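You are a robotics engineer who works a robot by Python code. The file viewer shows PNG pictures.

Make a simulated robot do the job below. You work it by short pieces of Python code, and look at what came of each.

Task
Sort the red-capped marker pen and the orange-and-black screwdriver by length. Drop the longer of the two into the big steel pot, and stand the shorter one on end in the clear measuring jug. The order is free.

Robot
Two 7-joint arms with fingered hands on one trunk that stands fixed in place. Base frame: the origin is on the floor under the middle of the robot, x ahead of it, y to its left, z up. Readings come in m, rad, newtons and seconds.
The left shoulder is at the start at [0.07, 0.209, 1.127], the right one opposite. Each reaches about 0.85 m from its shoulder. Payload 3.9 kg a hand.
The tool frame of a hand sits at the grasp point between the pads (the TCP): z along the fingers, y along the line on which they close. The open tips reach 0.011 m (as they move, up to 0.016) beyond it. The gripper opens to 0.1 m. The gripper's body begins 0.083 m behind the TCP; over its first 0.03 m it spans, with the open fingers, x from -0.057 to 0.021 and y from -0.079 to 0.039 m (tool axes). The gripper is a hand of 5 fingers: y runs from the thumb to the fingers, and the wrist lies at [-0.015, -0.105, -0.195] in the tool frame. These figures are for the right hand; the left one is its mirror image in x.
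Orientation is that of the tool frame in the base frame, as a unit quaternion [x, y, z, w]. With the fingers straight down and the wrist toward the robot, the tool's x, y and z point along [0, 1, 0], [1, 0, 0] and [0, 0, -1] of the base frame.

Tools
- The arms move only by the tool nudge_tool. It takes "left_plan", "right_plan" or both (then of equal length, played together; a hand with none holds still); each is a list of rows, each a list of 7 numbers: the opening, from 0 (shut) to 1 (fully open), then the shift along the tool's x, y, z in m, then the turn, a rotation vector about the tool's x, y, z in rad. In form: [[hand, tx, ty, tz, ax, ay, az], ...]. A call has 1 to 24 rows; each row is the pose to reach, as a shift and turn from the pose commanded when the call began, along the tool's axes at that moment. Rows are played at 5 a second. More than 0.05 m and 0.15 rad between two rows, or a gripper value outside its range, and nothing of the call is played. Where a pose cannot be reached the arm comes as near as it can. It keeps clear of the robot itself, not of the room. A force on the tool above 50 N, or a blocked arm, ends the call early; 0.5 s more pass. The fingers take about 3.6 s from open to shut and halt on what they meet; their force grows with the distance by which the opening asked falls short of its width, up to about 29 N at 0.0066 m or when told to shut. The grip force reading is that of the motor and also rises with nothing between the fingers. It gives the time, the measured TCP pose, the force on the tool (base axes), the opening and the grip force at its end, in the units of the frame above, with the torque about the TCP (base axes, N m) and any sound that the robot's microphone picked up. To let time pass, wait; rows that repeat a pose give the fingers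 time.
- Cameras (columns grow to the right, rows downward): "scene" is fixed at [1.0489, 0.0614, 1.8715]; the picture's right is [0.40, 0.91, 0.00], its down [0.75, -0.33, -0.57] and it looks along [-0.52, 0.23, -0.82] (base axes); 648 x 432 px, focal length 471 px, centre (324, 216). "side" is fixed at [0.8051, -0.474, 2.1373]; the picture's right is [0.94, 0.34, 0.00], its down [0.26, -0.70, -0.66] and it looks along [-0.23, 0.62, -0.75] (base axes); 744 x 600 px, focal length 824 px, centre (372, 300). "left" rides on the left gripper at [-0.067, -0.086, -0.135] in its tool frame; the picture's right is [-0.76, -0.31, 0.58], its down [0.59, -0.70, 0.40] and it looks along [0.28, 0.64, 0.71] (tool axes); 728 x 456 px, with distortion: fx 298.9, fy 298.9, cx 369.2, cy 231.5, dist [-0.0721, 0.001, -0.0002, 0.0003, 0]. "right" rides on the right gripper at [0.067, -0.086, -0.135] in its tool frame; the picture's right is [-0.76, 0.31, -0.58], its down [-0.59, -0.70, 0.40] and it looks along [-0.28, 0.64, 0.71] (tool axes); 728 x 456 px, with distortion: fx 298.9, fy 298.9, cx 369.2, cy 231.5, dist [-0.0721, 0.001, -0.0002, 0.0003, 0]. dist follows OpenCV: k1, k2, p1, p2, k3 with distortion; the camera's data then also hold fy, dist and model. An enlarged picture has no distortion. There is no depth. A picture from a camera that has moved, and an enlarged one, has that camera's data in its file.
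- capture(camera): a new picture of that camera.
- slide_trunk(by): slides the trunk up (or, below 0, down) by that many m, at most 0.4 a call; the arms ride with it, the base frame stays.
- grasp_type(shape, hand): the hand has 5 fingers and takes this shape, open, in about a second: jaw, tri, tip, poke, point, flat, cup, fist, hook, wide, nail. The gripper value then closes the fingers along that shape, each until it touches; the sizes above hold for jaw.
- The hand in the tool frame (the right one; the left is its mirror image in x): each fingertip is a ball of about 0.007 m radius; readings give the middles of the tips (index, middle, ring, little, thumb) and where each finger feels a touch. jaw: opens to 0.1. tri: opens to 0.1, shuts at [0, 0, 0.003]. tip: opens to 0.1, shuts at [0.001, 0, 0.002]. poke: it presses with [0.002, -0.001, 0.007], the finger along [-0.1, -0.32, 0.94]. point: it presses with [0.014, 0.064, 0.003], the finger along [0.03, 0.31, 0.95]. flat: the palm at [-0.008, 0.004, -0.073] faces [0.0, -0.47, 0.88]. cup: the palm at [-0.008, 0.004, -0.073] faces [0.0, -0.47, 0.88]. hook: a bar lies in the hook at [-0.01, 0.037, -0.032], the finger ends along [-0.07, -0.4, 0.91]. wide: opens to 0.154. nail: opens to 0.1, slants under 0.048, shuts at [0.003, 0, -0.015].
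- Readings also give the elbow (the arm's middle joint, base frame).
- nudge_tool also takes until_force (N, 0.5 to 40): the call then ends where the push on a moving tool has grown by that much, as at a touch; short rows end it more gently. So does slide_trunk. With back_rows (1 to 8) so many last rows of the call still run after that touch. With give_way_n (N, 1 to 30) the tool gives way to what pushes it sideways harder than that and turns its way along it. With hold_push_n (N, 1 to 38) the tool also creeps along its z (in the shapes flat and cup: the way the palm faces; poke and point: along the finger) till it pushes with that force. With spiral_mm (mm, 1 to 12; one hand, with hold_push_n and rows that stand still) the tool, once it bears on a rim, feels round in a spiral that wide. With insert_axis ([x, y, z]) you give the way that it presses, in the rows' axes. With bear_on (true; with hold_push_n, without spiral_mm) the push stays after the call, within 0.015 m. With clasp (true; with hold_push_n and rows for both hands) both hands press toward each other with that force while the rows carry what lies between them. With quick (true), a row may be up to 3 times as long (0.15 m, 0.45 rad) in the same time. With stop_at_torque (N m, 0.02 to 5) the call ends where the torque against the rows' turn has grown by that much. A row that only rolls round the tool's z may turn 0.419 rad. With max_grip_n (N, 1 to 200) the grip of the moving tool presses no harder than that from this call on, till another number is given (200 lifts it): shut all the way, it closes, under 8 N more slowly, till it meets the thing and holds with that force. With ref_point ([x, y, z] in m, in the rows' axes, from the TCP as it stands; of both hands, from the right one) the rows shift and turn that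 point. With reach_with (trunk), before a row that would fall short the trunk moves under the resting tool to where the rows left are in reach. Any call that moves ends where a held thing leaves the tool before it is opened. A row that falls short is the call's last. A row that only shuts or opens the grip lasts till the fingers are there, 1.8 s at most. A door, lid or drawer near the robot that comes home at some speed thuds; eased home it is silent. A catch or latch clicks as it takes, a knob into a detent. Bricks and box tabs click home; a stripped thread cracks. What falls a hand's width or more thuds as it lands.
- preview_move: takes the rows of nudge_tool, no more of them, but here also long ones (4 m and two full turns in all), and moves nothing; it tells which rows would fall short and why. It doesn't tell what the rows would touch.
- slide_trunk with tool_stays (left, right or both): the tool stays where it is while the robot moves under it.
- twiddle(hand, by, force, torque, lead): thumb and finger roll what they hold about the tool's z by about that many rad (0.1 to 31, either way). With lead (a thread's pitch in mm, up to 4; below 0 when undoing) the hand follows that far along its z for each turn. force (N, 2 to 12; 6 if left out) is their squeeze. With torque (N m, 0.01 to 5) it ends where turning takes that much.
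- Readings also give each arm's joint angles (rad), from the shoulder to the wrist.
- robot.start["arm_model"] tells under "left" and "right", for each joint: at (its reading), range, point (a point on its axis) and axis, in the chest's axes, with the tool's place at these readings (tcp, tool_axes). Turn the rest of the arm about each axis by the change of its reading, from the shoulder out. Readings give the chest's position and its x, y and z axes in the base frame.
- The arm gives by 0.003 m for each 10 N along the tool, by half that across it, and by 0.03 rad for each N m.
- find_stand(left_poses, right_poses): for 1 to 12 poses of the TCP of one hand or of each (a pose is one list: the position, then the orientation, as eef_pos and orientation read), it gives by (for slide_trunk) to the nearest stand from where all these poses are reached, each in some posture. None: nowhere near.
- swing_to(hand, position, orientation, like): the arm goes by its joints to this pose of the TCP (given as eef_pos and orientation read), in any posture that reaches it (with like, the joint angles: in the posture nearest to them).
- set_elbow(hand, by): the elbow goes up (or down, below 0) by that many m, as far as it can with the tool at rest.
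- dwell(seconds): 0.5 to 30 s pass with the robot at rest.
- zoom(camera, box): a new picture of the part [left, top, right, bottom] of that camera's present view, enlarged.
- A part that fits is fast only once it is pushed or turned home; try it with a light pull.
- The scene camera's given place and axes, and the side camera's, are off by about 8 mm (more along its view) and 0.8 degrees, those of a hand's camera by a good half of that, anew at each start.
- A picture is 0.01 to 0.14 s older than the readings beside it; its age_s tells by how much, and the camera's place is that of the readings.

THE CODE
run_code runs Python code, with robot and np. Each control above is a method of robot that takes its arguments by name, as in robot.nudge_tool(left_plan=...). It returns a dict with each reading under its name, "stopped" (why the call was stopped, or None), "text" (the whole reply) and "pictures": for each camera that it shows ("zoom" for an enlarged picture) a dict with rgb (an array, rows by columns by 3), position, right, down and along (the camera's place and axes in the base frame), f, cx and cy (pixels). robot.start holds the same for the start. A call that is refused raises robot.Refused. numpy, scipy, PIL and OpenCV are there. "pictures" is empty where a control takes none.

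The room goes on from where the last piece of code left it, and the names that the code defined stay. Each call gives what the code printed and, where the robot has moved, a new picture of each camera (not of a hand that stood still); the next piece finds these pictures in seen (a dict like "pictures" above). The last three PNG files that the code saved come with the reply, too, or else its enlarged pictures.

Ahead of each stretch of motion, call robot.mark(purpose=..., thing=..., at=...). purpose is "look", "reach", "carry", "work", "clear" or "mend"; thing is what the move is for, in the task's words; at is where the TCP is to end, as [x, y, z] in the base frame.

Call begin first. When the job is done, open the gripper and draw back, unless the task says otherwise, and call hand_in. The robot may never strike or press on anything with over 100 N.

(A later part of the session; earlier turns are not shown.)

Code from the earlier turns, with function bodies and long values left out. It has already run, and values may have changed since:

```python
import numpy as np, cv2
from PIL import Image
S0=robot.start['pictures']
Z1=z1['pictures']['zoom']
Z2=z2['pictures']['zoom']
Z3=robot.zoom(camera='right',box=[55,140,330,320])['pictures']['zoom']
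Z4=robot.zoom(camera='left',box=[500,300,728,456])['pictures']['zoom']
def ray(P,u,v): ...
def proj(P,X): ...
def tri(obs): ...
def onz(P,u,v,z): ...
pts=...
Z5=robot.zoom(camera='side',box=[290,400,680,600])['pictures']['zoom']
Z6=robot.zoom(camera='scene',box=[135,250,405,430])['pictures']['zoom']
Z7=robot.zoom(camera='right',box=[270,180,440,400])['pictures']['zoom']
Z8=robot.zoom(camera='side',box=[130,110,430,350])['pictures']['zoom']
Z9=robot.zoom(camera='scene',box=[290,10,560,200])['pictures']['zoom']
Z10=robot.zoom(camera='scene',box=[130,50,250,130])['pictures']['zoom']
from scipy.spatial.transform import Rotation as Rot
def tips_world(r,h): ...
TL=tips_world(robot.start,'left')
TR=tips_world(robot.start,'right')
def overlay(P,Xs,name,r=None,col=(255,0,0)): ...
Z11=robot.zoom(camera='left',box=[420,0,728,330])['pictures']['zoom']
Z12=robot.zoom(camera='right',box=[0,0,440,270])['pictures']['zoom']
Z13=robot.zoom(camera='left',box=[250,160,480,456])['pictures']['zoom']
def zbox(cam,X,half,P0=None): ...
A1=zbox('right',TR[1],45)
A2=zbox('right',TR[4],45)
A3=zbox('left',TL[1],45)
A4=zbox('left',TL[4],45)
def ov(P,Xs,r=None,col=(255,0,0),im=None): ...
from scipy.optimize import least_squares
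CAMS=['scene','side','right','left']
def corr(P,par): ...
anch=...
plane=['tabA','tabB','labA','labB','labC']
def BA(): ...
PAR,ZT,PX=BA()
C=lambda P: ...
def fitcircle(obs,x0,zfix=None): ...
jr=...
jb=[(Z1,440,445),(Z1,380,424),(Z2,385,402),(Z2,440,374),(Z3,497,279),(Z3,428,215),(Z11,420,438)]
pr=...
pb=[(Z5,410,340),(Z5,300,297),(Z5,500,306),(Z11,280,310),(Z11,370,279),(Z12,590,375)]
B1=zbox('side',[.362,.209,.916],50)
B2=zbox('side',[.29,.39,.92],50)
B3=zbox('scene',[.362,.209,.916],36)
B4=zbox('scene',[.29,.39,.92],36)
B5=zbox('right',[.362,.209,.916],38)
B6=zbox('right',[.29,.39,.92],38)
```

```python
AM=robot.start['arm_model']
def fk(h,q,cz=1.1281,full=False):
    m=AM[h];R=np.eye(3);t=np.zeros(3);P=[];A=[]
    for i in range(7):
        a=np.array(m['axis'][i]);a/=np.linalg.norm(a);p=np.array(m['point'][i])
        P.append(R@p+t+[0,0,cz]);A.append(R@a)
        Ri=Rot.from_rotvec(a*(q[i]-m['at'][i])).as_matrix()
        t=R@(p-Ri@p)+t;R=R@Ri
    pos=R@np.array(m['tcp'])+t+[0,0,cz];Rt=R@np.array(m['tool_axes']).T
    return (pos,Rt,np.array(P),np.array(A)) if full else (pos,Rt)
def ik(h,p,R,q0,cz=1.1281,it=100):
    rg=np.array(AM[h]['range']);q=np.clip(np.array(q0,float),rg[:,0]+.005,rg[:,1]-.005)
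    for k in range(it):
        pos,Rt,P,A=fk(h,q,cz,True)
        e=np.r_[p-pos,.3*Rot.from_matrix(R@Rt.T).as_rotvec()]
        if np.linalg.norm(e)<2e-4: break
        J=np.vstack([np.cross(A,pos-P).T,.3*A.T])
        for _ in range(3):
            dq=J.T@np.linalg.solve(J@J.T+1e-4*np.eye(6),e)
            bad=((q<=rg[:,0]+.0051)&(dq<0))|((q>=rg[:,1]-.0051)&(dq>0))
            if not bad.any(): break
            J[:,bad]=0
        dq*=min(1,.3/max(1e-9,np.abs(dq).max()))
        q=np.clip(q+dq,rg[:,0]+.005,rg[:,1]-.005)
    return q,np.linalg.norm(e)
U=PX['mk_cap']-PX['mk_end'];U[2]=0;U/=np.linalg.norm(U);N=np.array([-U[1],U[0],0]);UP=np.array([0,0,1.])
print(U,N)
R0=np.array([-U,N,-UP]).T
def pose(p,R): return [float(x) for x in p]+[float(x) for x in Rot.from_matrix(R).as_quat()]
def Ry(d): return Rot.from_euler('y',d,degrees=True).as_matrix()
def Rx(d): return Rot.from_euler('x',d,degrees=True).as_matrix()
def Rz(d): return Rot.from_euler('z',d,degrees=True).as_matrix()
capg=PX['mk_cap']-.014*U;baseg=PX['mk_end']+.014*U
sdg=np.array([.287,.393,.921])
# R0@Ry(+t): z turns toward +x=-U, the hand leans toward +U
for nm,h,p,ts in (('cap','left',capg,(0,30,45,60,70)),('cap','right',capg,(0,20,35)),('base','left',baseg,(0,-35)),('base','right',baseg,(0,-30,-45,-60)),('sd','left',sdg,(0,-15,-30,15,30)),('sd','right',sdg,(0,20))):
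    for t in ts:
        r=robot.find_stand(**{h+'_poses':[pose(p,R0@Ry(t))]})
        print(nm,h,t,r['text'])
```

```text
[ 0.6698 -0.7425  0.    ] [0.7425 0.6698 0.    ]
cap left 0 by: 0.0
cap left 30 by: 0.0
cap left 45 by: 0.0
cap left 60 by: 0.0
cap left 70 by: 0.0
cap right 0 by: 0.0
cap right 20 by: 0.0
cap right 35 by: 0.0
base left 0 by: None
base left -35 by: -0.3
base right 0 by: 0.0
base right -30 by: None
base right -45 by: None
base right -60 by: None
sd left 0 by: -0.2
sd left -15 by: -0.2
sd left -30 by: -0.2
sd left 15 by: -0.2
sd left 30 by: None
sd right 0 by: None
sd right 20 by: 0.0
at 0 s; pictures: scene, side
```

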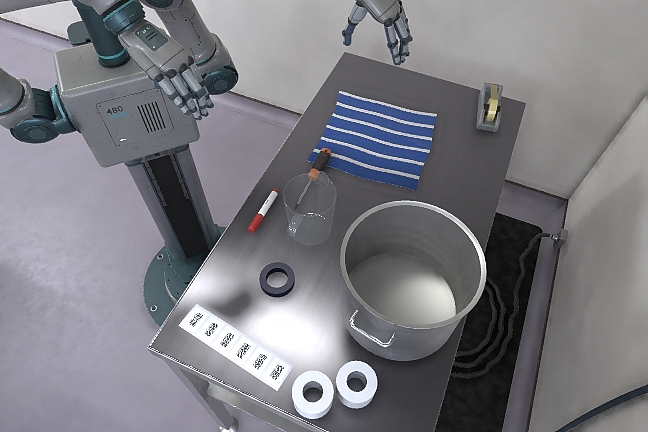

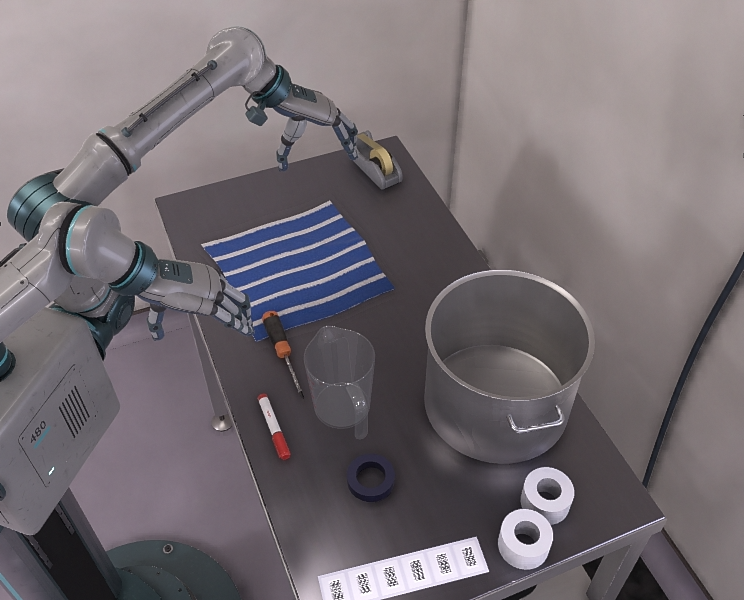

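```python
rng=np.random.default_rng(0)
def sols(h,p,R,cz,n=40):
    rg=np.array(AM[h]['range']);out=[]
    for k in range(n):
        q0=AM[h]['at'] if k==0 else rng.uniform(rg[:,0],rg[:,1])
        q,e=ik(h,p,R,q0,cz,60)
        if e<1e-3: out.append((k,q,fk(h,q,cz,True)[2]))
    return out
import time
t0=time.time()
for nm,h,p,R,cz in (('cap L60','left',capg,R0@Ry(60),1.128),('cap L60 low','left',capg,R0@Ry(60),.928),('cap R35','right',capg,R0@Ry(35),.928),('sd L','left',sdg,R0,.928)):
    print(nm)
    for k,q,P in sols(h,p,R,cz,20)[:10]: print(k,q.round(2),'elbow',P[3].round(2),'wrist',P[5].round(2))
print(time.time()-t0)
```

```text
cap L60
0 [ 2.41 -0.4   0.42  1.8  -0.32 -1.79  2.04] elbow [0.27 0.09 1.3 ] wrist [ 0.43 -0.02  1.03]
5 [ 1.98  0.19  0.87  1.8   0.41  2.85 -2.7 ] elbow [0.34 0.24 1.22] wrist [ 0.43 -0.02  1.03]
6 [ 1.98  0.19  0.87  1.8   0.4   2.86 -2.71] elbow [0.34 0.24 1.22] wrist [ 0.43 -0.02  1.03]
10 [ 2.41 -0.4   0.42  1.8   1.7   1.79 -2.22] elbow [0.27 0.09 1.3 ] wrist [ 0.43 -0.02  1.03]
14 [ 2.14  0.03  0.7   1.8  -0.38 -2.37  2.57] elbow [0.33 0.2  1.26] wrist [ 0.43 -0.02  1.03]
cap L60 low
0 [ 2.95 -0.4   0.42  1.8  -0.06 -1.99  1.63] elbow [0.15 0.09 1.18] wrist [ 0.43 -0.02  1.03]
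1 [ 2.8  -0.13  0.58  1.8   1.36  2.3  -2.83] elbow [0.19 0.16 1.19] wrist [ 0.43 -0.02  1.03]
2 [ 2.65  0.06  0.74  1.8   0.91  2.68 -3.  ] elbow [0.22 0.21 1.17] wrist [ 0.43 -0.02  1.03]
5 [ 2.61  0.11  0.79  1.8   0.14 -2.85  2.59] elbow [0.24 0.22 1.17] wrist [ 0.43 -0.02  1.03]
6 [ 2.64  0.08  0.75  1.8   0.04 -2.71  2.44] elbow [0.23 0.21 1.17] wrist [ 0.43 -0.02  1.03]
7 [ 2.65  0.06  0.74  1.8   0.91  2.68 -3.  ] elbow [0.22 0.21 1.17] wrist [ 0.43 -0.02  1.03]
8 [ 2.65  0.07  0.74  1.8   0.91  2.68 -3.  ] elbow [0.22 0.21 1.17] wrist [ 0.43 -0.02  1.03]
10 [ 2.64  0.08  0.75  1.8   0.06 -2.73  2.46] elbow [0.23 0.21 1.17] wrist [ 0.43 -0.02  1.03]
15 [ 2.6   0.12  0.79  1.8   0.14 -2.86  2.59] elbow [0.24 0.22 1.17] wrist [ 0.43 -0.02  1.03]
cap R35
0 [ 2.39  0.41  1.15  1.87 -0.46 -0.6   0.69] elbow [ 0.27 -0.3   1.12] wrist [0.4  0.01 1.07]
4 [ 2.96 -0.1   0.58  1.87 -2.32  0.78  2.28] elbow [ 0.15 -0.16  1.2 ] wrist [0.4  0.01 1.07]
7 [ 2.96 -0.1   0.57  1.87  1.23 -0.79 -0.45] elbow [ 0.15 -0.16  1.2 ] wrist [0.4  0.01 1.07]
9 [ 2.74  0.18  0.8   1.87  0.52 -0.55 -0.08] elbow [ 0.2  -0.24  1.18] wrist [0.4  0.01 1.07]
11 [ 2.96 -0.1   0.58  1.87 -2.32  0.78  2.28] elbow [ 0.15 -0.16  1.2 ] wrist [0.4  0.01 1.07]
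13 [ 2.39  0.41  1.15  1.87 -0.45 -0.6   0.68] elbow [ 0.27 -0.3   1.12] wrist [0.4  0.01 1.07]
14 [ 2.96 -0.1   0.57  1.87  1.23 -0.79 -0.45] elbow [ 0.15 -0.16  1.2 ] wrist [0.4  0.01 1.07]
15 [ 2.53  0.34  1.01  1.87  2.74  0.53 -3.  ] elbow [ 0.24 -0.28  1.15] wrist [0.4  0.01 1.07]
16 [ 2.89 -0.    0.64  1.87  1.02 -0.69 -0.37] elbow [ 0.16 -0.19  1.2 ] wrist [0.4  0.01 1.07]
19 [ 1.44  0.36  2.09  1.87 -1.22 -1.43  1.37] elbow [ 0.35 -0.29  0.91] wrist [0.4  0.01 1.07]
sd L
1 [ 1.31  2.33  2.56  2.49 -0.77 -1.87  1.62] elbow [-0.1   0.43  1.  ] wrist [0.2  0.33 1.12]
2 [-0.97  1.19 -1.25  2.49  0.24  2.81  2.95] elbow [-0.    0.49  0.89] wrist [0.2  0.33 1.12]
3 [ 1.32  2.33  2.56  2.49  1.17  1.87 -2.71] elbow [-0.1   0.43  1.  ] wrist [0.2  0.33 1.12]
4 [ 1.78  2.03  2.23  2.49  0.66  2.42 -3.  ] elbow [-0.04  0.48  0.92] wrist [0.2  0.33 1.12]
5 [ 1.78  2.03  2.23  2.49  0.66  2.42 -3.  ] elbow [-0.04  0.48  0.92] wrist [0.2  0.33 1.12]
8 [-0.95  1.2  -1.26  2.49 -0.38 -2.83  2.33] elbow [0.   0.49 0.89] wrist [0.2  0.33 1.12]
11 [-0.94  1.2  -1.27  2.49 -0.37 -2.84  2.34] elbow [0.   0.49 0.89] wrist [0.2  0.33 1.12]
13 [ 1.31  2.33  2.56  2.49  1.18  1.87 -2.71] elbow [-0.1   0.43  1.  ] wrist [0.2  0.33 1.12]
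15 [ 1.63  2.1   2.35  2.49  0.81  2.27 -2.9 ] elbow [-0.06  0.47  0.94] wrist [0.2  0.33 1.12]
17 [2.14 1.95 1.92 2.49 0.29 2.77 2.99] elbow [-0.    0.49  0.89] wrist [0.2  0.33 1.12]
0.7881758213043213
at 0 s; pictures: none, as the robot has not moved
```

```python
RF=np.array([U,-N,-UP]).T   # flipped: thumb on the far side
# RF@Ry(+t): z turns toward +U, hand leans toward -U (index side of the left hand down)
for nm,h,p,R,cz in (('sd LF','left',sdg,RF,1.128),('mk LF50','left',baseg,RF@Ry(50),1.128)):
    print(nm,robot.find_stand(left_poses=[pose(p,R)])['text'])
    for k,q,P in sols(h,p,R,cz,30)[:16]: print(k,q.round(2),'elbow',P[3].round(2),'wrist',P[5].round(2))
pL=np.array(robot.start['left_eef_pos']);RL=Rot.from_quat(robot.start['left_orientation']).as_matrix()
def row(g,p,R,pc,Rc): return [float(g)]+[float(x) for x in Rc.T@(np.array(p)-pc)]+[float(x) for x in Rot.from_matrix(Rc.T@R).as_rotvec()]
yaw=np.degrees(Rot.from_matrix(RF@RL.T).as_rotvec());print(yaw)
for tot in (yaw[2],yaw[2]+360 if yaw[2]<0 else yaw[2]-360):
    n=12;rows=[];q=np.array(AM['left']['at'])
    for i in range(1,n+1):
        s=i/n;p=pL+(sdg+[0,0,.08]-pL)*s;R=Rz(tot*s)@RL
        rows.append(row(1,p,R,pL,RL));q,e=ik('left',p,R,q);print(i,q.round(2),round(e,4),fk('left',q,full=True)[2][3].round(2))
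    rows.append(row(1,sdg,RF,pL,RL))
    r=robot.preview_move(left_plan=rows);print(tot,r['text'],[k for k in r])
```

```text
sd LF by: 0.0
0 [ 2.54  0.05 -0.74  2.    0.81 -1.6  -2.91] elbow [0.25 0.24 1.35] wrist [0.38 0.45 1.12]
2 [ 2.66  0.19 -0.66  2.    2.85  1.55 -0.54] elbow [0.22 0.28 1.36] wrist [0.38 0.45 1.12]
3 [ 0.36  1.98  2.51  2.   -0.15 -2.   -1.65] elbow [0.06 0.48 1.23] wrist [0.38 0.45 1.12]
6 [-0.77  1.29 -2.28  2.    0.13 -2.85 -0.73] elbow [0.04 0.49 1.07] wrist [0.38 0.45 1.12]
7 [0.28 2.03 2.55 2.   1.74 1.94 0.16] elbow [0.06 0.47 1.24] wrist [0.38 0.45 1.12]
8 [ 2.62  0.15 -0.68  2.    0.68 -1.56 -2.81] elbow [0.23 0.27 1.36] wrist [0.38 0.45 1.12]
13 [ 2.46 -0.03 -0.79  2.    0.93 -1.65 -2.98] elbow [0.27 0.22 1.34] wrist [0.38 0.45 1.12]
20 [-0.77  1.28 -2.29  2.    0.7   2.86 -0.16] elbow [0.04 0.49 1.07] wrist [0.38 0.45 1.12]
22 [ 2.58  0.1  -0.71  2.    0.75 -1.58 -2.86] elbow [0.24 0.26 1.36] wrist [0.38 0.45 1.12]
23 [ 1.56  1.78  1.54  2.   -0.1  -2.44 -1.17] elbow [0.04 0.5  1.13] wrist [0.38 0.45 1.12]
24 [ 2.96  0.62 -0.52  2.    2.36  1.6  -0.1 ] elbow [0.14 0.39 1.35] wrist [0.38 0.45 1.12]
26 [0.39 1.97 2.49 2.   1.66 2.01 0.17] elbow [0.06 0.48 1.22] wrist [0.38 0.45 1.12]
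27 [ 2.06  1.8   1.11  2.   -0.02 -2.62 -0.97] elbow [0.04 0.5  1.1 ] wrist [0.38 0.45 1.12]
28 [ 2.8   0.39 -0.58  2.    2.63  1.54 -0.32] elbow [0.18 0.33 1.37] wrist [0.38 0.45 1.12]
29 [1.2  1.79 1.86 2.   1.28 2.33 0.14] elbow [0.04 0.5  1.15] wrist [0.38 0.45 1.12]
mk LF50 by: 0.0
1 [-0.17  2.49  2.49  2.23  0.75 -1.34  2.98] elbow [0.13 0.4  1.34] wrist [0.31 0.42 1.05]
2 [ 2.04 -0.32 -0.98  2.23  2.33 -2.63  2.94] elbow [0.33 0.14 1.24] wrist [0.31 0.42 1.05]
3 [-0.16  2.47  2.49  2.23  0.72 -1.33  3.  ] elbow [0.13 0.4  1.34] wrist [0.31 0.42 1.05]
4 [-0.16  2.47  2.49  2.23  0.72 -1.33  3.  ] elbow [0.13 0.4  1.34] wrist [0.31 0.42 1.05]
5 [2.29 2.15 0.82 2.23 1.65 1.82 0.09] elbow [-0.02  0.46  1.02] wrist [0.31 0.42 1.05]
6 [ 2.1  -0.29 -0.94  2.23  2.21 -2.51  2.87] elbow [0.32 0.15 1.25] wrist [0.31 0.42 1.05]
7 [ 2.21 -0.2  -0.87  2.23 -2.83  2.3  -2.06] elbow [0.31 0.17 1.28] wrist [0.31 0.42 1.05]
8 [-0.16  2.47  2.49  2.23  0.72 -1.33  3.  ] elbow [0.13 0.4  1.34] wrist [0.31 0.42 1.05]
9 [ 1.39  1.95  1.48  2.23 -0.18 -1.47 -2.35] elbow [-0.01  0.49  1.14] wrist [0.31 0.42 1.05]
11 [-0.24  0.44 -2.5   2.23  0.   -2.85 -0.91] elbow [0.03 0.35 0.88] wrist [0.31 0.42 1.05]
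12 [ 2.55  0.15 -0.69  2.23 -2.81  1.76 -1.54] elbow [0.25 0.27 1.35] wrist [0.31 0.42 1.05]
14 [ 0.23  2.17  2.34  2.23  2.73  1.26 -0.48] elbow [0.06 0.46 1.27] wrist [0.31 0.42 1.05]
20 [-0.24  2.56  2.5   2.23  0.84 -1.37  2.92] elbow [0.15 0.38 1.35] wrist [0.31 0.42 1.05]
22 [ 2.75  2.52  0.64  2.23  1.06  2.39 -0.03] elbow [0.01 0.39 0.91] wrist [0.31 0.42 1.05]
23 [ 2.51  0.1  -0.71  2.23  1.49 -1.82  2.68] elbow [0.26 0.26 1.34] wrist [0.31 0.42 1.05]
25 [ 0.87  1.98  1.89  2.23 -0.04 -1.36 -2.55] elbow [0.01 0.48 1.19] wrist [0.31 0.42 1.05]
[  -0.      -0.    -172.508]
1 [ 2.96 -0.34 -1.25  1.72  1.23 -1.51 -0.47] 0.0 [0.13 0.14 1.4 ]
2 [ 2.96 -0.3  -1.26  1.77  1.34 -1.61 -0.72] 0.0 [0.13 0.15 1.41]
3 [ 2.96 -0.25 -1.25  1.8   1.42 -1.72 -0.94] 0.0 [0.13 0.17 1.41]
4 [ 2.96 -0.18 -1.22  1.81  1.45 -1.83 -1.13] 0.0 [0.13 0.18 1.41]
5 [ 2.95 -0.11 -1.18  1.81  1.46 -1.93 -1.31] 0.0 [0.14 0.2  1.41]
6 [ 2.94 -0.05 -1.13  1.81  1.43 -2.01 -1.48] 0.0 [0.14 0.22 1.41]
7 [ 2.91 -0.   -1.08  1.81  1.39 -2.07 -1.65] 0.0 [0.15 0.23 1.41]
8 [ 2.87  0.02 -1.03  1.82  1.33 -2.12 -1.84] 0.0 [0.16 0.24 1.4 ]
9 [ 2.81  0.03 -0.99  1.84  1.25 -2.12 -2.06] 0.0001 [0.18 0.24 1.39]
10 [ 2.75  0.01 -0.94  1.87  1.16 -2.09 -2.29] 0.0001 [0.2  0.24 1.39]
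11 [ 2.7  -0.03 -0.89  1.92  1.04 -2.01 -2.55] 0.0001 [0.21 0.22 1.38]
12 [ 2.65 -0.08 -0.83  1.97  0.92 -1.89 -2.8 ] 0.0 [0.22 0.21 1.37]
-172.5080115298357 every row is in reach
left fingertips at the last pose, as now bent (base frame): [[0.242, 0.362, 0.921], [0.252, 0.348, 0.917], [0.263, 0.335, 0.921], [0.277, 0.327, 0.942], [0.33, 0.433, 0.918]] ['stopped', 'text', 'every row is in reach', 'left fingertips at the last pose, as now bent (base frame)', 'pictures']
1 [ 2.96 -0.4  -1.15  1.7   0.86 -1.33  0.11] 0.0151 [0.13 0.12 1.4 ]
2 [ 2.96 -0.4  -1.06  1.73  0.63 -1.27  0.48] 0.0305 [0.13 0.12 1.4 ]
3 [ 2.96 -0.4  -0.95  1.77  0.41 -1.29  0.91] 0.0364 [0.14 0.12 1.4 ]
4 [ 2.96 -0.4  -0.85  1.82  0.27 -1.36  1.33] 0.0329 [0.14 0.12 1.39]
5 [ 2.96 -0.4  -0.77  1.88  0.21 -1.47  1.72] 0.0216 [0.14 0.12 1.39]
6 [ 2.96 -0.4  -0.71  1.94  0.23 -1.58  2.07] 0.0052 [0.14 0.12 1.39]
7 [ 2.89 -0.39 -0.72  1.94  0.34 -1.7   2.35] 0.0 [0.16 0.12 1.39]
8 [ 2.77 -0.37 -0.78  1.92  0.5  -1.81  2.58] 0.0 [0.19 0.12 1.38]
9 [ 2.68 -0.34 -0.83  1.91  0.67 -1.9   2.81] 0.0 [0.21 0.13 1.37]
10 [ 2.58 -0.32 -0.9   1.92  0.85 -1.97  3.  ] 0.0 [0.24 0.14 1.36]
11 [ 2.23 -0.4  -1.22  1.94  1.28 -2.15  3.  ] 0.0096 [0.3  0.12 1.29]
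12 [ 2.19 -0.4  -1.24  2.03  1.34 -2.06  3.  ] 0.0446 [0.3  0.12 1.28]
187.4919884701643 left hand would fall short: row 1, 2, 3, 4, 5, 6, 7, 8, 9, 10, 11, 12 (row 1: the arm would meet the robot's body; short by 0.023 m and 0.244 rad; another posture of the arm reaches the last pose; with reach_with the robot looks for a place from which the rows are in reach)
left fingertips at the last pose, as now bent (base frame): [[0.242, 0.362, 0.921], [0.252, 0.348, 0.917], [0.263, 0.335, 0.921], [0.277, 0.327, 0.942], [0.33, 0.433, 0.918]] ['stopped', 'text', 'left hand would fall short', 'left fingertips at the last pose, as now bent (base frame)', 'pictures']
at 0 s; pictures: scene, side
```

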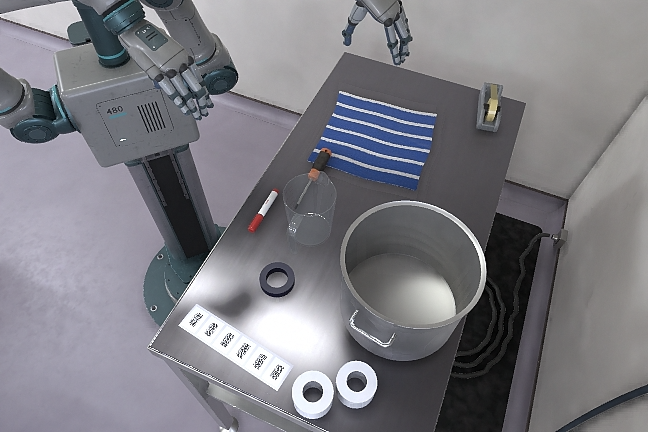

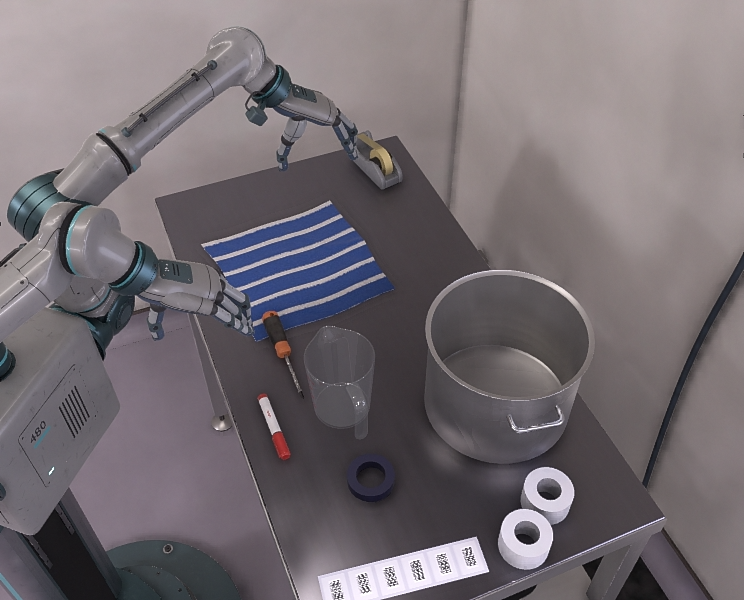

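```python
HS=np.array([[-.015,-.105,-.195,.055],[-.015,-.072,-.151,.047],[-.015,-.045,-.115,.043],[-.017,-.01,-.095,.043],[-.017,.02,-.07,.042],[-.02,.035,-.025,.042],[0,-.05,-.06,.02],[0,-.05,-.01,.016],[.07,-.094,-.144,.028]])
def spheres(h,p,R,q=None,cz=1.1281):
    S=HS.copy()
    if h=='left': S[:,0]*=-1
    out=np.c_[p+S[:,:3]@R.T,S[:,3]]
    if q is not None:
        _,_,P,A=fk(h,q,cz,True)
        d=P[4]-P[5];d/=np.linalg.norm(d)
        out=np.vstack([out]+[np.r_[P[5]+d*s,.046] for s in np.linspace(.03,.33,11)]+[np.r_[P[1]+(P[3]-P[1])*s,.058] for s in np.linspace(0,1,8)])
    return out
pR=np.array(robot.start['right_eef_pos']);RR=Rot.from_quat(robot.start['right_orientation']).as_matrix()
W=robot.zoom(camera='side',box=[0,10,410,350])['pictures']['zoom'];W['cam']='side'
im=W['rgb'].copy()
for h,p,R in (('left',pL,RL),('right',pR,RR)):
    for s in spheres(h,p,R,AM[h]['at']): im=ov(C(W),[s[:3]],s[3],im=im)
Image.fromarray(im).save('a.png')
print('clip ends',tri([(C(B1),446,503),(C(B3),210,330),(C(B5),556,346)]),tri([(C(B1),406,393),(C(B3),253,258),(C(B5),421,291)]))
print('cap face',tri([(C(B1),488,503),(C(B3),230,345)]),'band',tri([(C(B1),430,366),(C(B3),286,256),(C(B5),419,251)]),'baseband',tri([(C(B1),350,162),(C(B3),372,118),(C(B5),121,128)]))
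print('sd collar',tri([(C(B2),1170-744,355),(C(B4),931-648,244),(C(B6),1152-728,257)]),'sd rear',tri([(C(B2),1112-744,210),(C(B4),990-648,148),(C(B6),885-728,122)]))
for nm,Z,a,b,X in (('body',B5,(140,98),(101,157),PX['mk_end']),('cap',B5,(500,250),(474,308),PX['mk_cap']),('body',B1,(325,172),(376,151),PX['mk_end']),('handle',B6,(1050-728,128),(985-728,248),sdg),('neck',B6,(1180-728,216),(1125-728,299),sdg)):
    Q=C(Z);o,d1=ray(Q,*a);o,d2=ray(Q,*b);n1=np.cross(d1,U);n1/=np.linalg.norm(n1);print(nm,abs(n1@d2)*np.linalg.norm(X-o))
```

```text
clip ends (array([0.3974, 0.1551, 0.9166]), [0.0002, 0.0003, 0.0003]) (array([0.3717, 0.1833, 0.9175]), [0.0006, 0.0009, 0.0006])
cap face (array([0.408 , 0.1595, 0.9163]), [0.0005, 0.0005]) band (array([0.3748, 0.195 , 0.9161]), [0.0005, 0.0005, 0.0004]) baseband (array([0.3224, 0.2527, 0.9156]), [0.0003, 0.0006, 0.0004])
sd collar (array([0.303 , 0.3741, 0.9233]), [0.001, 0.0007, 0.0005]) sd rear (array([0.2625, 0.4206, 0.9247]), [0.0008, 0.0003, 0.0006])
body 0.016696819480431054
cap 0.01662374211350131
body 0.016256234502177336
handle 0.0340709490009451
neck 0.025720034946787183
at 0 s; pictures: a.png
```

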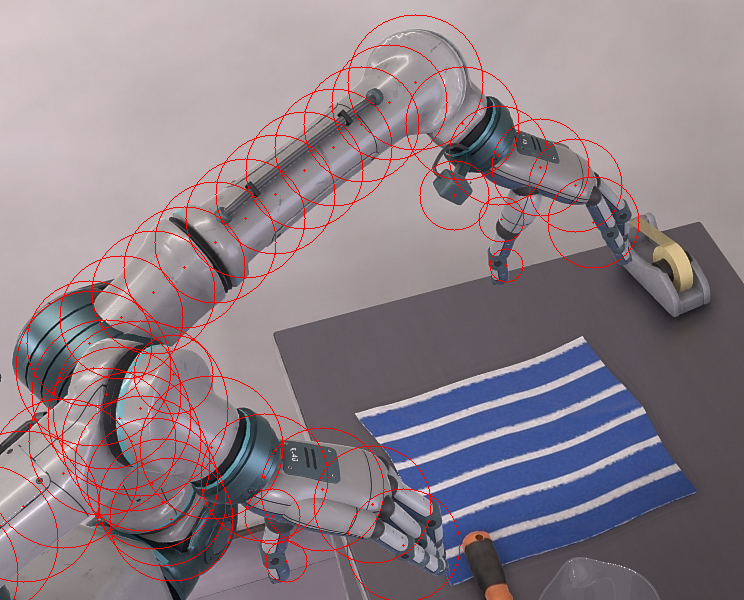

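```python
from scipy.optimize import minimize
POT=np.array([.7155,.3947]);JUG=np.array([.4571,.2946]);ZP=1.1055;ZJ=1.0498
def dwall(S,c,ri,ro,ztop):
    r=np.linalg.norm(S[:,:2]-c,axis=1);dr=np.maximum(np.maximum(ri-r,r-ro),0);dz=np.maximum(S[:,2]-ztop,0)
    return np.hypot(dr,dz)-S[:,3]
dpot=lambda S:dwall(S,POT,.125,.137,ZP)
djug=lambda S:dwall(S,JUG,0,.062,ZJ)
SD=np.array([[-.037,0,-.002,.017],[0,0,0,.017],[.033,0,.003,.014],[.08,0,.008,.004],[.11,0,.011,.004],[.148,0,.014,.003]])
def sdsph(p,R): return np.c_[p+SD[:,:3]@R.T,SD[:,3]]
qg,_=ik('left',sdg,RF,[2.62,.15,-.68,2,.68,-1.56,-2.81])
def potpose(x,yaw,z): return np.array([POT[0]+x[0],POT[1]+x[1],z]),Rz(yaw)@RF@Rx(x[2]*100)@Ry(x[3]*100)
SH=np.array([.07,.2087,1.128])
for yaw in (0,30,60,90,120,150):
  for z in (.985,):
    def f(x,v=False):
        p,R=potpose(x,yaw,z);S=spheres('left',p,R);w=S[0,:3];D=np.linalg.norm(w-SH)
        el=(SH+w)/2+[0,0,.07];d=(el-w)/np.linalg.norm(el-w)
        S=np.vstack([S]+[np.r_[w+d*s,.042] for s in (.04,.08,.12,.16)]);T=sdsph(p,R)
        c=min(dpot(S).min(),dpot(T).min(),(T[:,2]-T[:,3]).min()-.912+.005)
        if v: print(yaw,z,x.round(3),'clear',round(dpot(S).min(),3),round(dpot(T).min(),3),'tip z',T[-1,2].round(3),'D',round(D,3))
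        return -c+5*max(0,D-.60)+max(0,abs(x[2])-.3)+.002*np.sum(x[2:]**2)
    best=min((minimize(f,rng.normal(0,[.02,.02,.2,.2]),method='Nelder-Mead',options=dict(maxiter=600)) for k in range(5)),key=lambda r:r.fun)
    f(best.x,True)
```

```text
0 0.985 [-0.317  0.146 -0.     0.   ] clear 0.131 0.08 tip z 0.971 D 0.574
30 0.985 [-0.436  0.102  0.     0.   ] clear 0.25 0.16 tip z 0.971 D 0.464
60 0.985 [-0.042  0.021  0.187  0.188] clear 0.01 0.013 tip z 1.018 D 0.6
90 0.985 [-0.011 -0.054  0.059  0.207] clear 0.003 0.016 tip z 1.024 D 0.562
120 0.985 [ 0.001 -0.065  0.035 -0.058] clear 0.007 0.007 tip z 0.956 D 0.6
150 0.985 [-0.009 -0.051  0.128 -0.093] clear 0.022 0.022 tip z 0.948 D 0.595
at 0 s; pictures: none, as the robot has not moved
```

```python
HS[0,3]=.048;HS[1,3]=.043
for z in (.985,1.0):
  for yaw in (0,30,60,90,120,150):
    def f(x,v=False):
        p,R=potpose(x,yaw,z);S=spheres('left',p,R);w=S[0,:3];D=np.linalg.norm(w-SH)
        el=(SH+w)/2+[0,0,.07];d=(el-w)/np.linalg.norm(el-w)
        S=np.vstack([S]+[np.r_[w+d*s,.04] for s in (.04,.08,.12,.16)]);T=sdsph(p,R)
        c=min(dpot(S).min(),(.122-np.linalg.norm(T[:,:2]-POT,axis=1)-T[:,3]).min(),(T[:,2]-T[:,3]).min()-.912+.005)
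        if v: print(yaw,z,x.round(3),'clear',round(dpot(S).min(),3),dpot(S).argmin(),round(dpot(T).min(),3),'tip z',T[-1,2].round(3),'D',round(D,3))
        return -c+5*max(0,D-.605)+max(0,abs(x[2])-.33)+.004*np.sum(x[2:]**2)
    best=min((minimize(f,rng.normal(0,[.02,.02,.2,.2]),method='Nelder-Mead',options=dict(maxiter=600)) for k in range(8)),key=lambda r:r.fun)
    f(best.x,True)
P=np.array(AM['left']['point']);print(np.linalg.norm(P[3]-P[1]),np.linalg.norm(P[5]-P[3]),[round(np.linalg.norm(np.diff(fk('left',[2,0,0,a,0,0,0],full=True)[2][[1,5]],axis=0)),3) for a in (.04,.2,.4,.6,.8)])
```

```text
0 0.985 [-0.036  0.004  0.33   0.268] clear -0.007 4 -0.002 tip z 1.031 D 0.605
30 0.985 [-0.048  0.028  0.327  0.14 ] clear 0.012 8 0.015 tip z 1.004 D 0.604
60 0.985 [-0.056  0.01   0.268  0.109] clear 0.013 8 0.016 tip z 0.998 D 0.605
90 0.985 [-0.062  0.008  0.33   0.2  ] clear 0.012 2 0.015 tip z 1.017 D 0.578
120 0.985 [-0.041 -0.038  0.181  0.026] clear 0.015 8 0.018 tip z 0.978 D 0.598
150 0.985 [ 0.022 -0.041  0.056 -0.148] clear 0.024 8 0.027 tip z 0.934 D 0.603
0 1.0 [-0.038 -0.024  0.287  0.473] clear -0.019 4 -0.002 tip z 1.087 D 0.605
30 1.0 [-0.037  0.     0.241  0.231] clear 0.008 4 0.011 tip z 1.041 D 0.605
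60 1.0 [-0.049 -0.012  0.139  0.13 ] clear 0.018 8 0.021 tip z 1.019 D 0.605
90 1.0 [-0.04  -0.027  0.222  0.145] clear 0.02 8 0.023 tip z 1.022 D 0.591
120 1.0 [-0.022 -0.043  0.02  -0.065] clear 0.021 8 0.024 tip z 0.969 D 0.584
150 1.0 [ 0.012 -0.042  0.081 -0.197] clear 0.039 1 0.03 tip z 0.937 D 0.604
0.28967971969055756 0.33816288974398123 [np.float64(0.626), np.float64(0.628), np.float64(0.624), np.float64(0.615), np.float64(0.599)]
at 0 s; pictures: none, as the robot has not moved
```

```python
CMD={'left':[pL.copy(),RL.copy(),1.0],'right':[pR.copy(),RR.copy(),1.0]}
def prof(n,a=.15):
    t=(np.arange(n)+.5)/n;v=np.minimum(1,np.minimum(t,1-t)/a);s=np.cumsum(v);return s/s[-1]
def mkrows(h,path): return [row(g,p,R,CMD[h][0],CMD[h][1]) for p,R,g in path]
def steps(h,path):
    ps=[CMD[h]]+list(path)
    return max(np.linalg.norm(a[0]-b[0]) for a,b in zip(ps,ps[1:])),max(Rot.from_matrix(a[1].T@b[1]).magnitude() for a,b in zip(ps,ps[1:]))
LAST=robot.start
def meas(h,r=None):
    r=r or LAST
    return np.array(r[h+'_eef_pos']),Rot.from_quat(r[h+'_orientation']).as_matrix()
def go(h,path,**kw):
    global LAST
    r=robot.nudge_tool(**{h+'_plan':mkrows(h,path)},**kw);LAST=r
    if r['stopped']: CMD[h]=[*meas(h,r),path[-1][2]]
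    else: CMD[h]=[np.array(path[-1][0]),path[-1][1].copy(),path[-1][2]]
    print('stopped:',r['stopped']);print('\n'.join(l for l in r['text'].split('\n') if not l.startswith('right_' if h=='left' else 'left_')))
    return r
US=np.array([.667,-.745,0]);US/=np.linalg.norm(US);NS=np.array([-US[1],US[0],0])
RS=np.array([US,-NS,-UP]).T
collar=np.array([.303,.3741,.9233])
sdg=collar-.0235*US+.0004*NS;sdg[2]=.927
print(sdg)
rv=Rot.from_matrix(RS@RL.T).as_rotvec();print(rv)
pre=sdg+[0,0,.055]
path=[(pL+(pre-pL)*np.array([1-(1-s)**1.7,1-(1-s)**1.7,s]),Rot.from_rotvec(rv*s).as_matrix()@RL,1-.4*min(1,s*1.3)) for s in prof(24,.14)]
print(steps('left',path),min(djug(spheres('left',p,R)).min() for p,R,g in path),djug(spheres('left',sdg,RS)).min())
pv=robot.preview_move(left_plan=mkrows('left',path[1:]+[(sdg,RS,.6)]));print(pv['text'])
if pv['text'].startswith('every row'):
    robot.mark(purpose='reach',thing='orange-and-black screwdriver',at=[float(x) for x in sdg])
    r=go('left',path)
```

```text
[0.2876 0.3919 0.927 ]
[-0.     -0.     -3.0146]
(np.float64(0.017666560807870626), 0.14578460117850536) 0.06374819406057958 0.06630415119598075
every row is in reach
left fingertips at the last pose, as now bent (base frame): [[0.243, 0.361, 0.927], [0.253, 0.347, 0.923], [0.263, 0.334, 0.927], [0.277, 0.326, 0.948], [0.331, 0.432, 0.924]]
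stopped: None
t: 5.2
left_eef_pos: [0.287, 0.3937, 0.9825]
left_orientation: [0.913, -0.409, 0.001, 0.0]
left_contact_force: [0.4, -0.1, -0.1]
left_ft_torque: [0.01, 0.01, 0.01]
left_width: 0.0608
left_grasp_force: 0.0
left_shape: jaw
left_fingertips: [[-0.0052, 0.0365, 0.0033], [0.011, 0.037, 0.0033], [0.0274, 0.0372, -0.0006], [0.043, 0.0384, -0.0147], [0.0001, -0.0378, 0.0013]]
left_joint angles: [2.44, -0.202, -0.956, 1.981, 1.122, -1.941, -2.969]
left_elbow: [0.2695, 0.174, 1.3367]
left joints allow a turn about the tool's z of: [0.873, -2.094]
trunk travel left (down, up): [-0.769, 0.071]
chest position: [-0.0003, -0.0005, 1.1286]
chest axes: [[1.0, 0.0, 0.0001], [0.0, 1.0, -0.0002], [-0.0001, 0.0002, 1.0]]
at 5 s; pictures: scene, left, side
```

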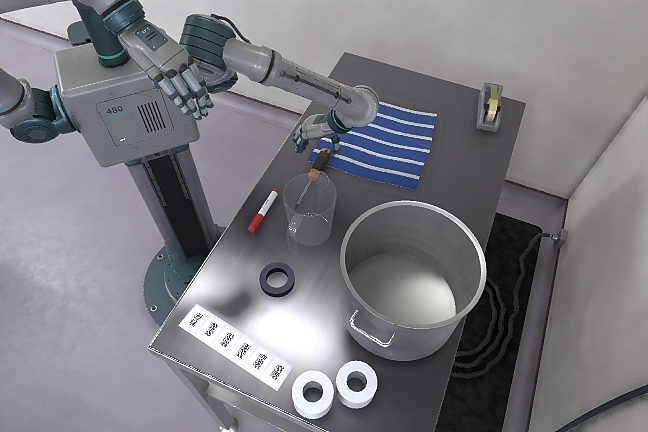

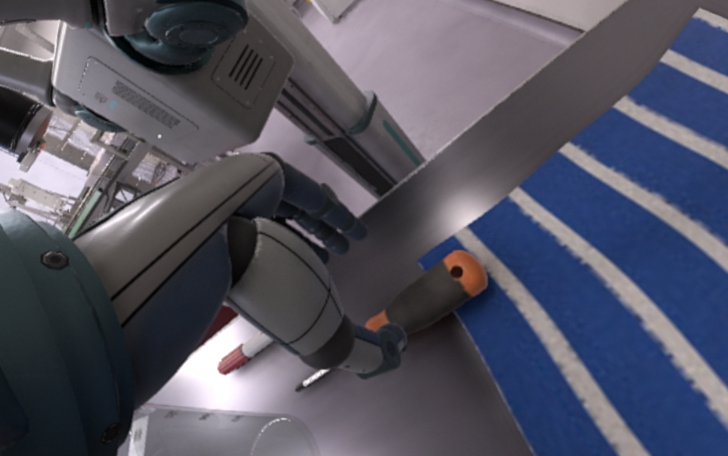

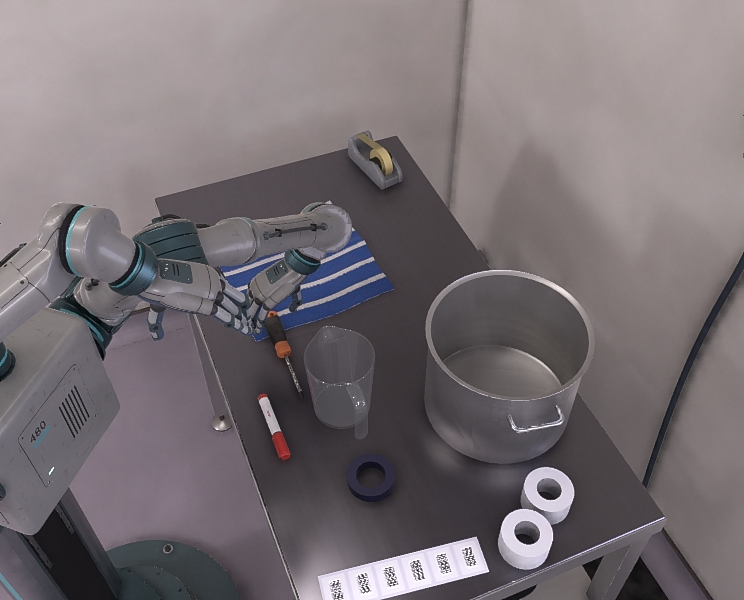

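```python
L1=robot.zoom(camera='left',box=[270,230,510,400])['pictures']['zoom'];L1['cam']='left'
for k in ('sd_hole','sd_tip','sd_black','cloth'): print(k,proj(C(L1),PX[k]))
p,R=meas('left');print(R.T@(L1['position']-p), RL.T@(S0['left']['position']-pL))
G1=zbox('scene',p,40);G1['cam']='scene'
Image.fromarray(ov(C(L1),[PX[k] for k in ('sd_hole','sd_tip','sd_black','cloth')]+[sdg])).save('a.png')
Image.fromarray(ov(C(G1),tips_world(LAST,'left'),.007)).save('b.png')
```

```text
sd_hole [504.5953  91.7012]
sd_tip [ 96.8215 404.8562]
sd_black [122.1962 385.5791]
cloth [408.6949  67.2124]
[-0.0658 -0.0866 -0.1349] [-0.0655 -0.084  -0.1364]
at 5 s; pictures: a.png, b.png
```

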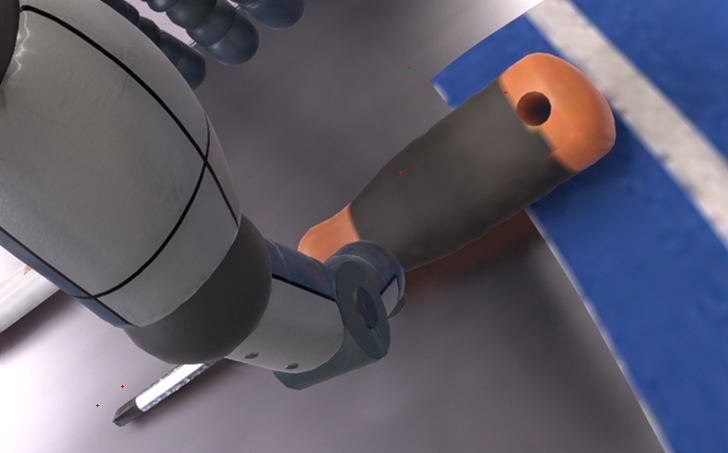

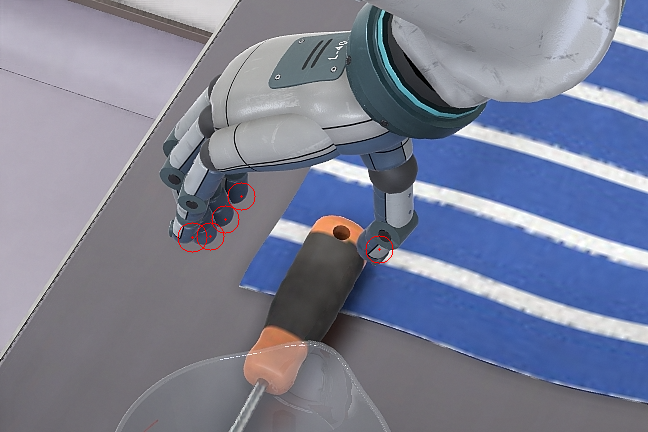

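```python
pts['sd_hole'].append((L1,534,109));pts['sd_tip'].append((L1,115,424));pts['sd_black'].append((L1,140,404));pts['cloth'].append((L1,430,80))
PAR,ZT,PX=BA()
```

```text
sd_tip [0.389  0.2849 0.9031] [array([-0.1,  0.1]), array([0.4, 1.2]), array([-0.5, -0. ]), array([-0.7, -0.6]), array([-1.8, -2.7])]
sd_black [0.3788 0.2966 0.9056] [array([-0.4,  0.6]), array([0.2, 0.9]), array([-0.4, -0.7]), array([-0.5, -0.5]), array([-1.3, -2. ])]
sd_neck [0.3213 0.3605 0.9107] [array([-0.8,  0.3]), array([0.8, 0.1]), array([ 1.2, -0.4]), array([-0.1,  1.3])]
sd_hole [0.2651 0.4279 0.9329] [array([ 0. , -0.2]), array([1. , 0.5]), array([0.7, 0.2]), array([-0.2,  1.1]), array([-0.8, -1.4])]
mk_end [0.3192 0.2614 0.9117] [array([0. , 0.2]), array([-0.1,  1.2]), array([-0.5, -3.1]), array([0.8, 0.6])]
mk_band [0.3777 0.1969 0.9127] [array([ 0.4, -0.7]), array([-0.2,  1.6]), array([-0.1, -1.3]), array([0.6, 1.5])]
mk_cap [0.4092 0.1611 0.9111] [array([0.6, 0.2]), array([-0. , -0.4]), array([-0.1,  0.3])]
cloth [0.2517 0.3778 0.902 ] [array([0.5, 0. ]), array([ 0.5, -0.5]), array([0.1, 0.6]), array([-0. ,  0.3]), array([-0., -0.])]
cloth2 [0.4587 0.5974 0.9015] [array([ 0.2, -0.2]), array([-1.6,  1. ]), array([-0.6, -0.6]), array([-0.5, -0.1]), array([ 0.2, -0.2])]
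cloth3 [0.2378 0.8001 0.9042] [array([-0. , -0.2]), array([ 0.1, -0.3]), array([0. , 0.4])]
cloth4 [0.0303 0.5793 0.9029] [array([0. , 0.2]), array([ 0.1, -0.2])]
tabA [-0.1362  0.6773  0.9015] [array([0.1, 0.3]), array([ 0.1, -0.5])]
tabB [0.3028 1.0763 0.9015] [array([ 0. , -0.1]), array([-0.1,  0.1])]
labA [ 0.538  -0.0121  0.9015] [array([-0.1, -0.2]), array([0.4, 0. ]), array([-0.1,  0.5]), array([0.4, 0. ])]
labB [0.7527 0.1335 0.9016] [array([-0.4,  0. ]), array([0.2, 0.5]), array([-0.8,  0.5]), array([ 0.1, -0.1]), array([ 0.2, -0.5])]
labC [0.7863 0.0842 0.9015] [array([ 0. , -0.4]), array([0.7, 0.4]), array([-0.2,  0.7]), array([ 0.7, -0.4]), array([-0.6, -0.3])]
btape [0.5585 0.1719 0.9211] [array([-1.1,  0.1]), array([-0.4, -0.3]), array([1.2, 0.2]), array([-2.5, -0.6]), array([-0.1,  0.5])]
w1 [0.8263 0.1442 0.9458] [array([0.6, 0.6]), array([-0.2, -0.9]), array([-0.2, -0.1])]
w2 [0.8433 0.2302 0.9454] [array([0.1, 0.2]), array([ 0. , -0.2])]
anch side [-0.0006 -0.0004]
anch side [ 0.0006 -0.0026]
anch side [-0.0015  0.0001]
anch scene [-0.0003  0.0014]
anch scene [-0.0017  0.0014]
anch scene [-0.0022 -0.0009]
anch scene [-0.0004 -0.0019]
anch scene [-0.0004 -0.0012]
anch scene [ 0.     -0.0005]
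anch right [-0.0002  0.    ]
anch right [-0.0002 -0.0005]
anch right [ 0.0003 -0.0005]
anch right [0.0003 0.0017]
anch left [0.0009 0.0003]
anch left [0.001 0.   ]
anch left [0.0002 0.0005]
anch left [0.0005 0.0015]
[[-0.0074 -0.0112 -0.0047 -0.0101  0.0156 -0.0032]
 [-0.0099 -0.0034 -0.0025 -0.0014  0.0019  0.0054]
 [-0.0008 -0.0021  0.0126 -0.0065  0.0001 -0.0036]
 [ 0.0039  0.0061 -0.0052  0.001   0.0035  0.004 ]] table 0.901544113085175 [0.0018 0.0009 0.0011 0.0018]
at 5 s; pictures: none, as the robot has not moved
```

```python
G2=zbox('side',p,50);G2['cam']='side'
TL1=tips_world(LAST,'left')
print([proj(C(G2),X).round(1) for X in TL1]);print([proj(C(G1),X).round(1) for X in TL1])
Image.fromarray(cv2.resize(G2['rgb'][150:450,200:620],None,fx=2,fy=2,interpolation=cv2.INTER_CUBIC)).save('a.png')
Image.fromarray(cv2.resize(G1['rgb'][130:290,150:430],None,fx=3,fy=3,interpolation=cv2.INTER_CUBIC)).save('b.png')
print(fk('left',LAST['left_joint angles'],1.1286)[0],p,CMD['left'][0])
```

```text
[array([280.1, 337.1]), array([293.8, 375. ]), array([307.4, 405.5]), array([313.7, 414. ]), array([514.7, 275.7])]
[array([233.8, 189.6]), array([218.3, 212. ]), array([202.8, 229.6]), array([185.1, 230.9]), array([371.3, 242.9])]
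[0.2873 0.3934 0.9827] [0.287  0.3937 0.9825] [0.2876 0.3919 0.982 ]
at 5 s; pictures: a.png, b.png
```

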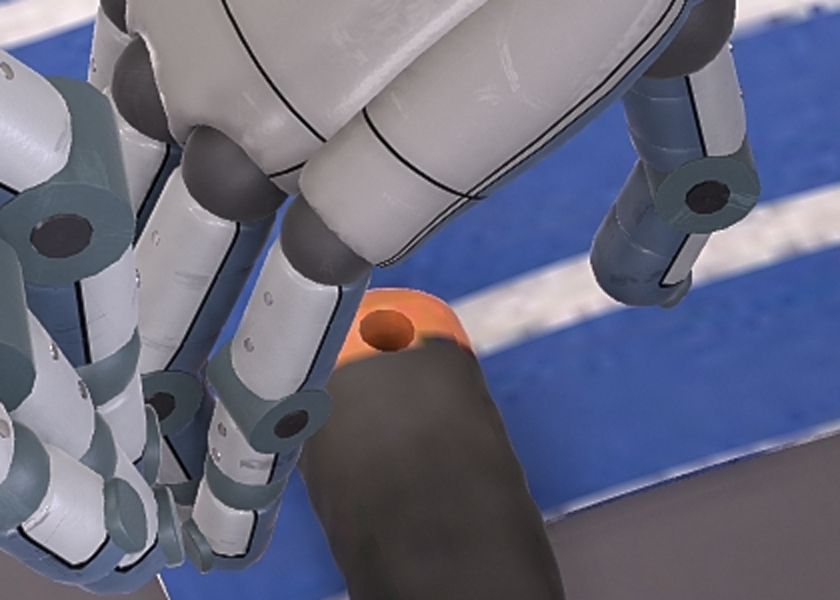

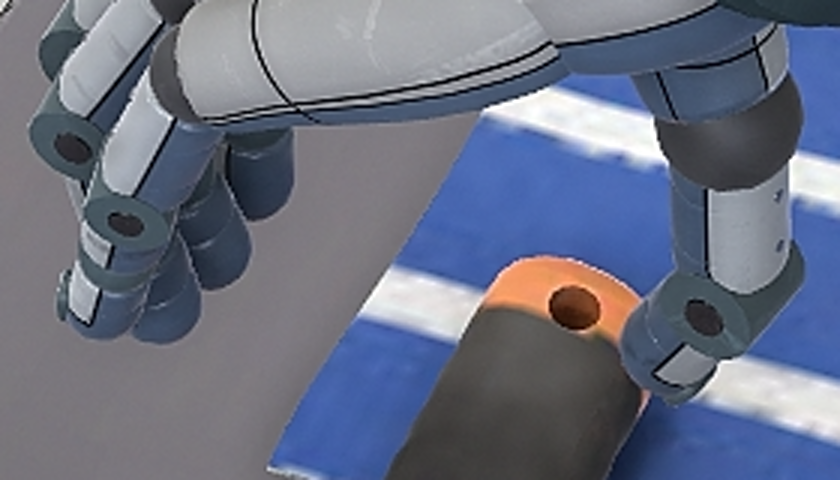

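```python
anch+=[(G2,518.5,279,TL1[4],.0012),(G2,316,415,TL1[3],.0012),(G1,236,192,TL1[0],.0015),(G1,221.7,215.3,TL1[1],.0015),(G1,205.3,233,TL1[2],.0015),(G1,184.3,231.7,TL1[3],.0015),(G1,371,249,TL1[4],.0015)]
import io,contextlib
def refit():
    global PAR,ZT,PX,JUG,ZJ,POT,ZP,collar,rear,capf,band,bband
    with contextlib.redirect_stdout(io.StringIO()): PAR,ZT,PX=BA()
    a,e=fitcircle(jr,[.46,.28,.055,1.04]);JUG=a[:2];ZJ=a[3];print('table',ZT,'jug',a,'base',fitcircle(jb,[.46,.28,.045],ZT)[0])
    a,e=fitcircle(pr,[.7,.35,.13,1.08]);POT=a[:2];ZP=a[3];print('pot',a)
    collar=tri([(C(B2),1170-744,355),(C(B4),931-648,244),(C(B6),1152-728,257)])[0];rear=tri([(C(B2),1112-744,210),(C(B4),990-648,148),(C(B6),885-728,122)])[0]
    capf=tri([(C(B1),488,503),(C(B3),230,345)])[0];band=tri([(C(B1),430,366),(C(B3),286,256),(C(B5),419,251)])[0];bband=tri([(C(B1),350,162),(C(B3),372,118),(C(B5),121,128)])[0]
    print('collar',collar,'rear',rear,'tip',PX['sd_tip'],'cloth',PX['cloth'],'\nmarker',capf,band,bband,PX['mk_end'])
refit()
sdg=collar-.0235*US+.0004*NS;print(sdg,RS.T@(sdg-p),RS.T@(onz(C(L1),525,208,ZT+.002)-sdg),RS.T@(PX['cloth']-sdg))
```

```text
table 0.9023415837483435 jug [0.4585 0.2968 0.0593 1.0472] base [0.4589 0.2971 0.049 ]
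pot [0.7179 0.3976 0.1363 1.104 ]
collar [0.3043 0.3773 0.9191] rear [0.2636 0.4242 0.9204] tip [0.3886 0.285  0.904 ] cloth [0.2514 0.3779 0.9028] 
marker [0.4097 0.1615 0.9119] [0.3766 0.197  0.9119] [0.3239 0.2551 0.9112] [0.3188 0.2615 0.9126]
[0.2889 0.395  0.9191] [ 0.0003 -0.0023  0.0634] [-0.019  -0.0139  0.0148] [-0.0122  0.0394  0.0163]
at 5 s; pictures: none, as the robot has not moved
```

```python
sdg=sdg+.001*US;sdg[2]=.919
off=p-CMD['left'][0];off[2]=0
tgt=sdg-off*.7;p0=CMD['left'][0]
path=[(p0+(tgt-p0)*np.array([min(1,2*s),min(1,2*s),s]),RS,.6-.06*s) for s in (.2,.5,.77,.93,1)]
r=go('left',path)
p,R=meas('left');print(p-sdg)
if not r['stopped'] and np.linalg.norm(p-sdg)<.004 and np.linalg.norm(r['left_contact_force'])<4:
    r=go('left',[(tgt,RS,0.)],max_grip_n=15)
```

```text
stopped: None
t: 6.7
left_eef_pos: [0.2894, 0.3942, 0.9193]
left_orientation: [0.913, -0.409, 0.0, 0.001]
left_contact_force: [0.0, 0.4, 0.9]
left_ft_torque: [-0.02, -0.02, 0.0]
left_width: 0.0538
left_grasp_force: 0.0
left_shape: jaw
left_fingertips: [[-0.0055, 0.0345, 0.0039], [0.0106, 0.0355, 0.003], [0.0274, 0.0344, -0.0008], [0.0424, 0.0342, -0.0124], [0.0007, -0.0351, 0.0034]]
left_joint angles: [2.484, 0.01, -0.768, 1.983, 0.883, -1.637, -2.951]
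left_elbow: [0.2653, 0.2342, 1.3472]
left joints allow a turn about the tool's z of: [1.396, -2.094]
trunk travel left (down, up): [-0.769, 0.071]
chest position: [-0.0002, -0.0006, 1.128]
chest axes: [[1.0, 0.0, 0.0], [0.0, 1.0, -0.0001], [0.0, 0.0001, 1.0]]
[-0.0001 -0.0001  0.0003]
stopped: None
t: 8.8
left_eef_pos: [0.2894, 0.3939, 0.9193]
left_orientation: [0.913, -0.409, 0.0, 0.001]
left_contact_force: [0.3, -0.5, 0.2]
left_mean force: [-0.07, -0.22, 0.02]
left_ft_torque: [0.0, 0.02, 0.03]
left_width: 0.0251
left_grasp_force: 15.1
left_shape: jaw
left_fingertips: [[-0.0063, 0.0184, 0.004], [0.0103, 0.018, 0.0031], [0.0279, 0.0148, 0.0009], [0.0419, 0.016, -0.0115], [-0.0013, -0.0222, 0.0032]]
left_touch: [[-0.0075, 0.0148, 0.0035], [0.0104, 0.0131, 0.0036], [0.0281, 0.0092, 0.0028], -, [-0.001, -0.0173, 0.0015]]
left_joint angles: [2.484, 0.01, -0.768, 1.983, 0.883, -1.637, -2.951]
left_elbow: [0.2653, 0.2342, 1.3472]
left joints allow a turn about the tool's z of: [1.396, -2.094]
trunk travel left (down, up): [-0.769, 0.071]
chest position: [-0.0002, -0.0008, 1.128]
chest axes: [[1.0, 0.0, 0.0], [0.0, 1.0, 0.0001], [0.0, -0.0001, 1.0]]
at 9 s; pictures: scene, left, side
```

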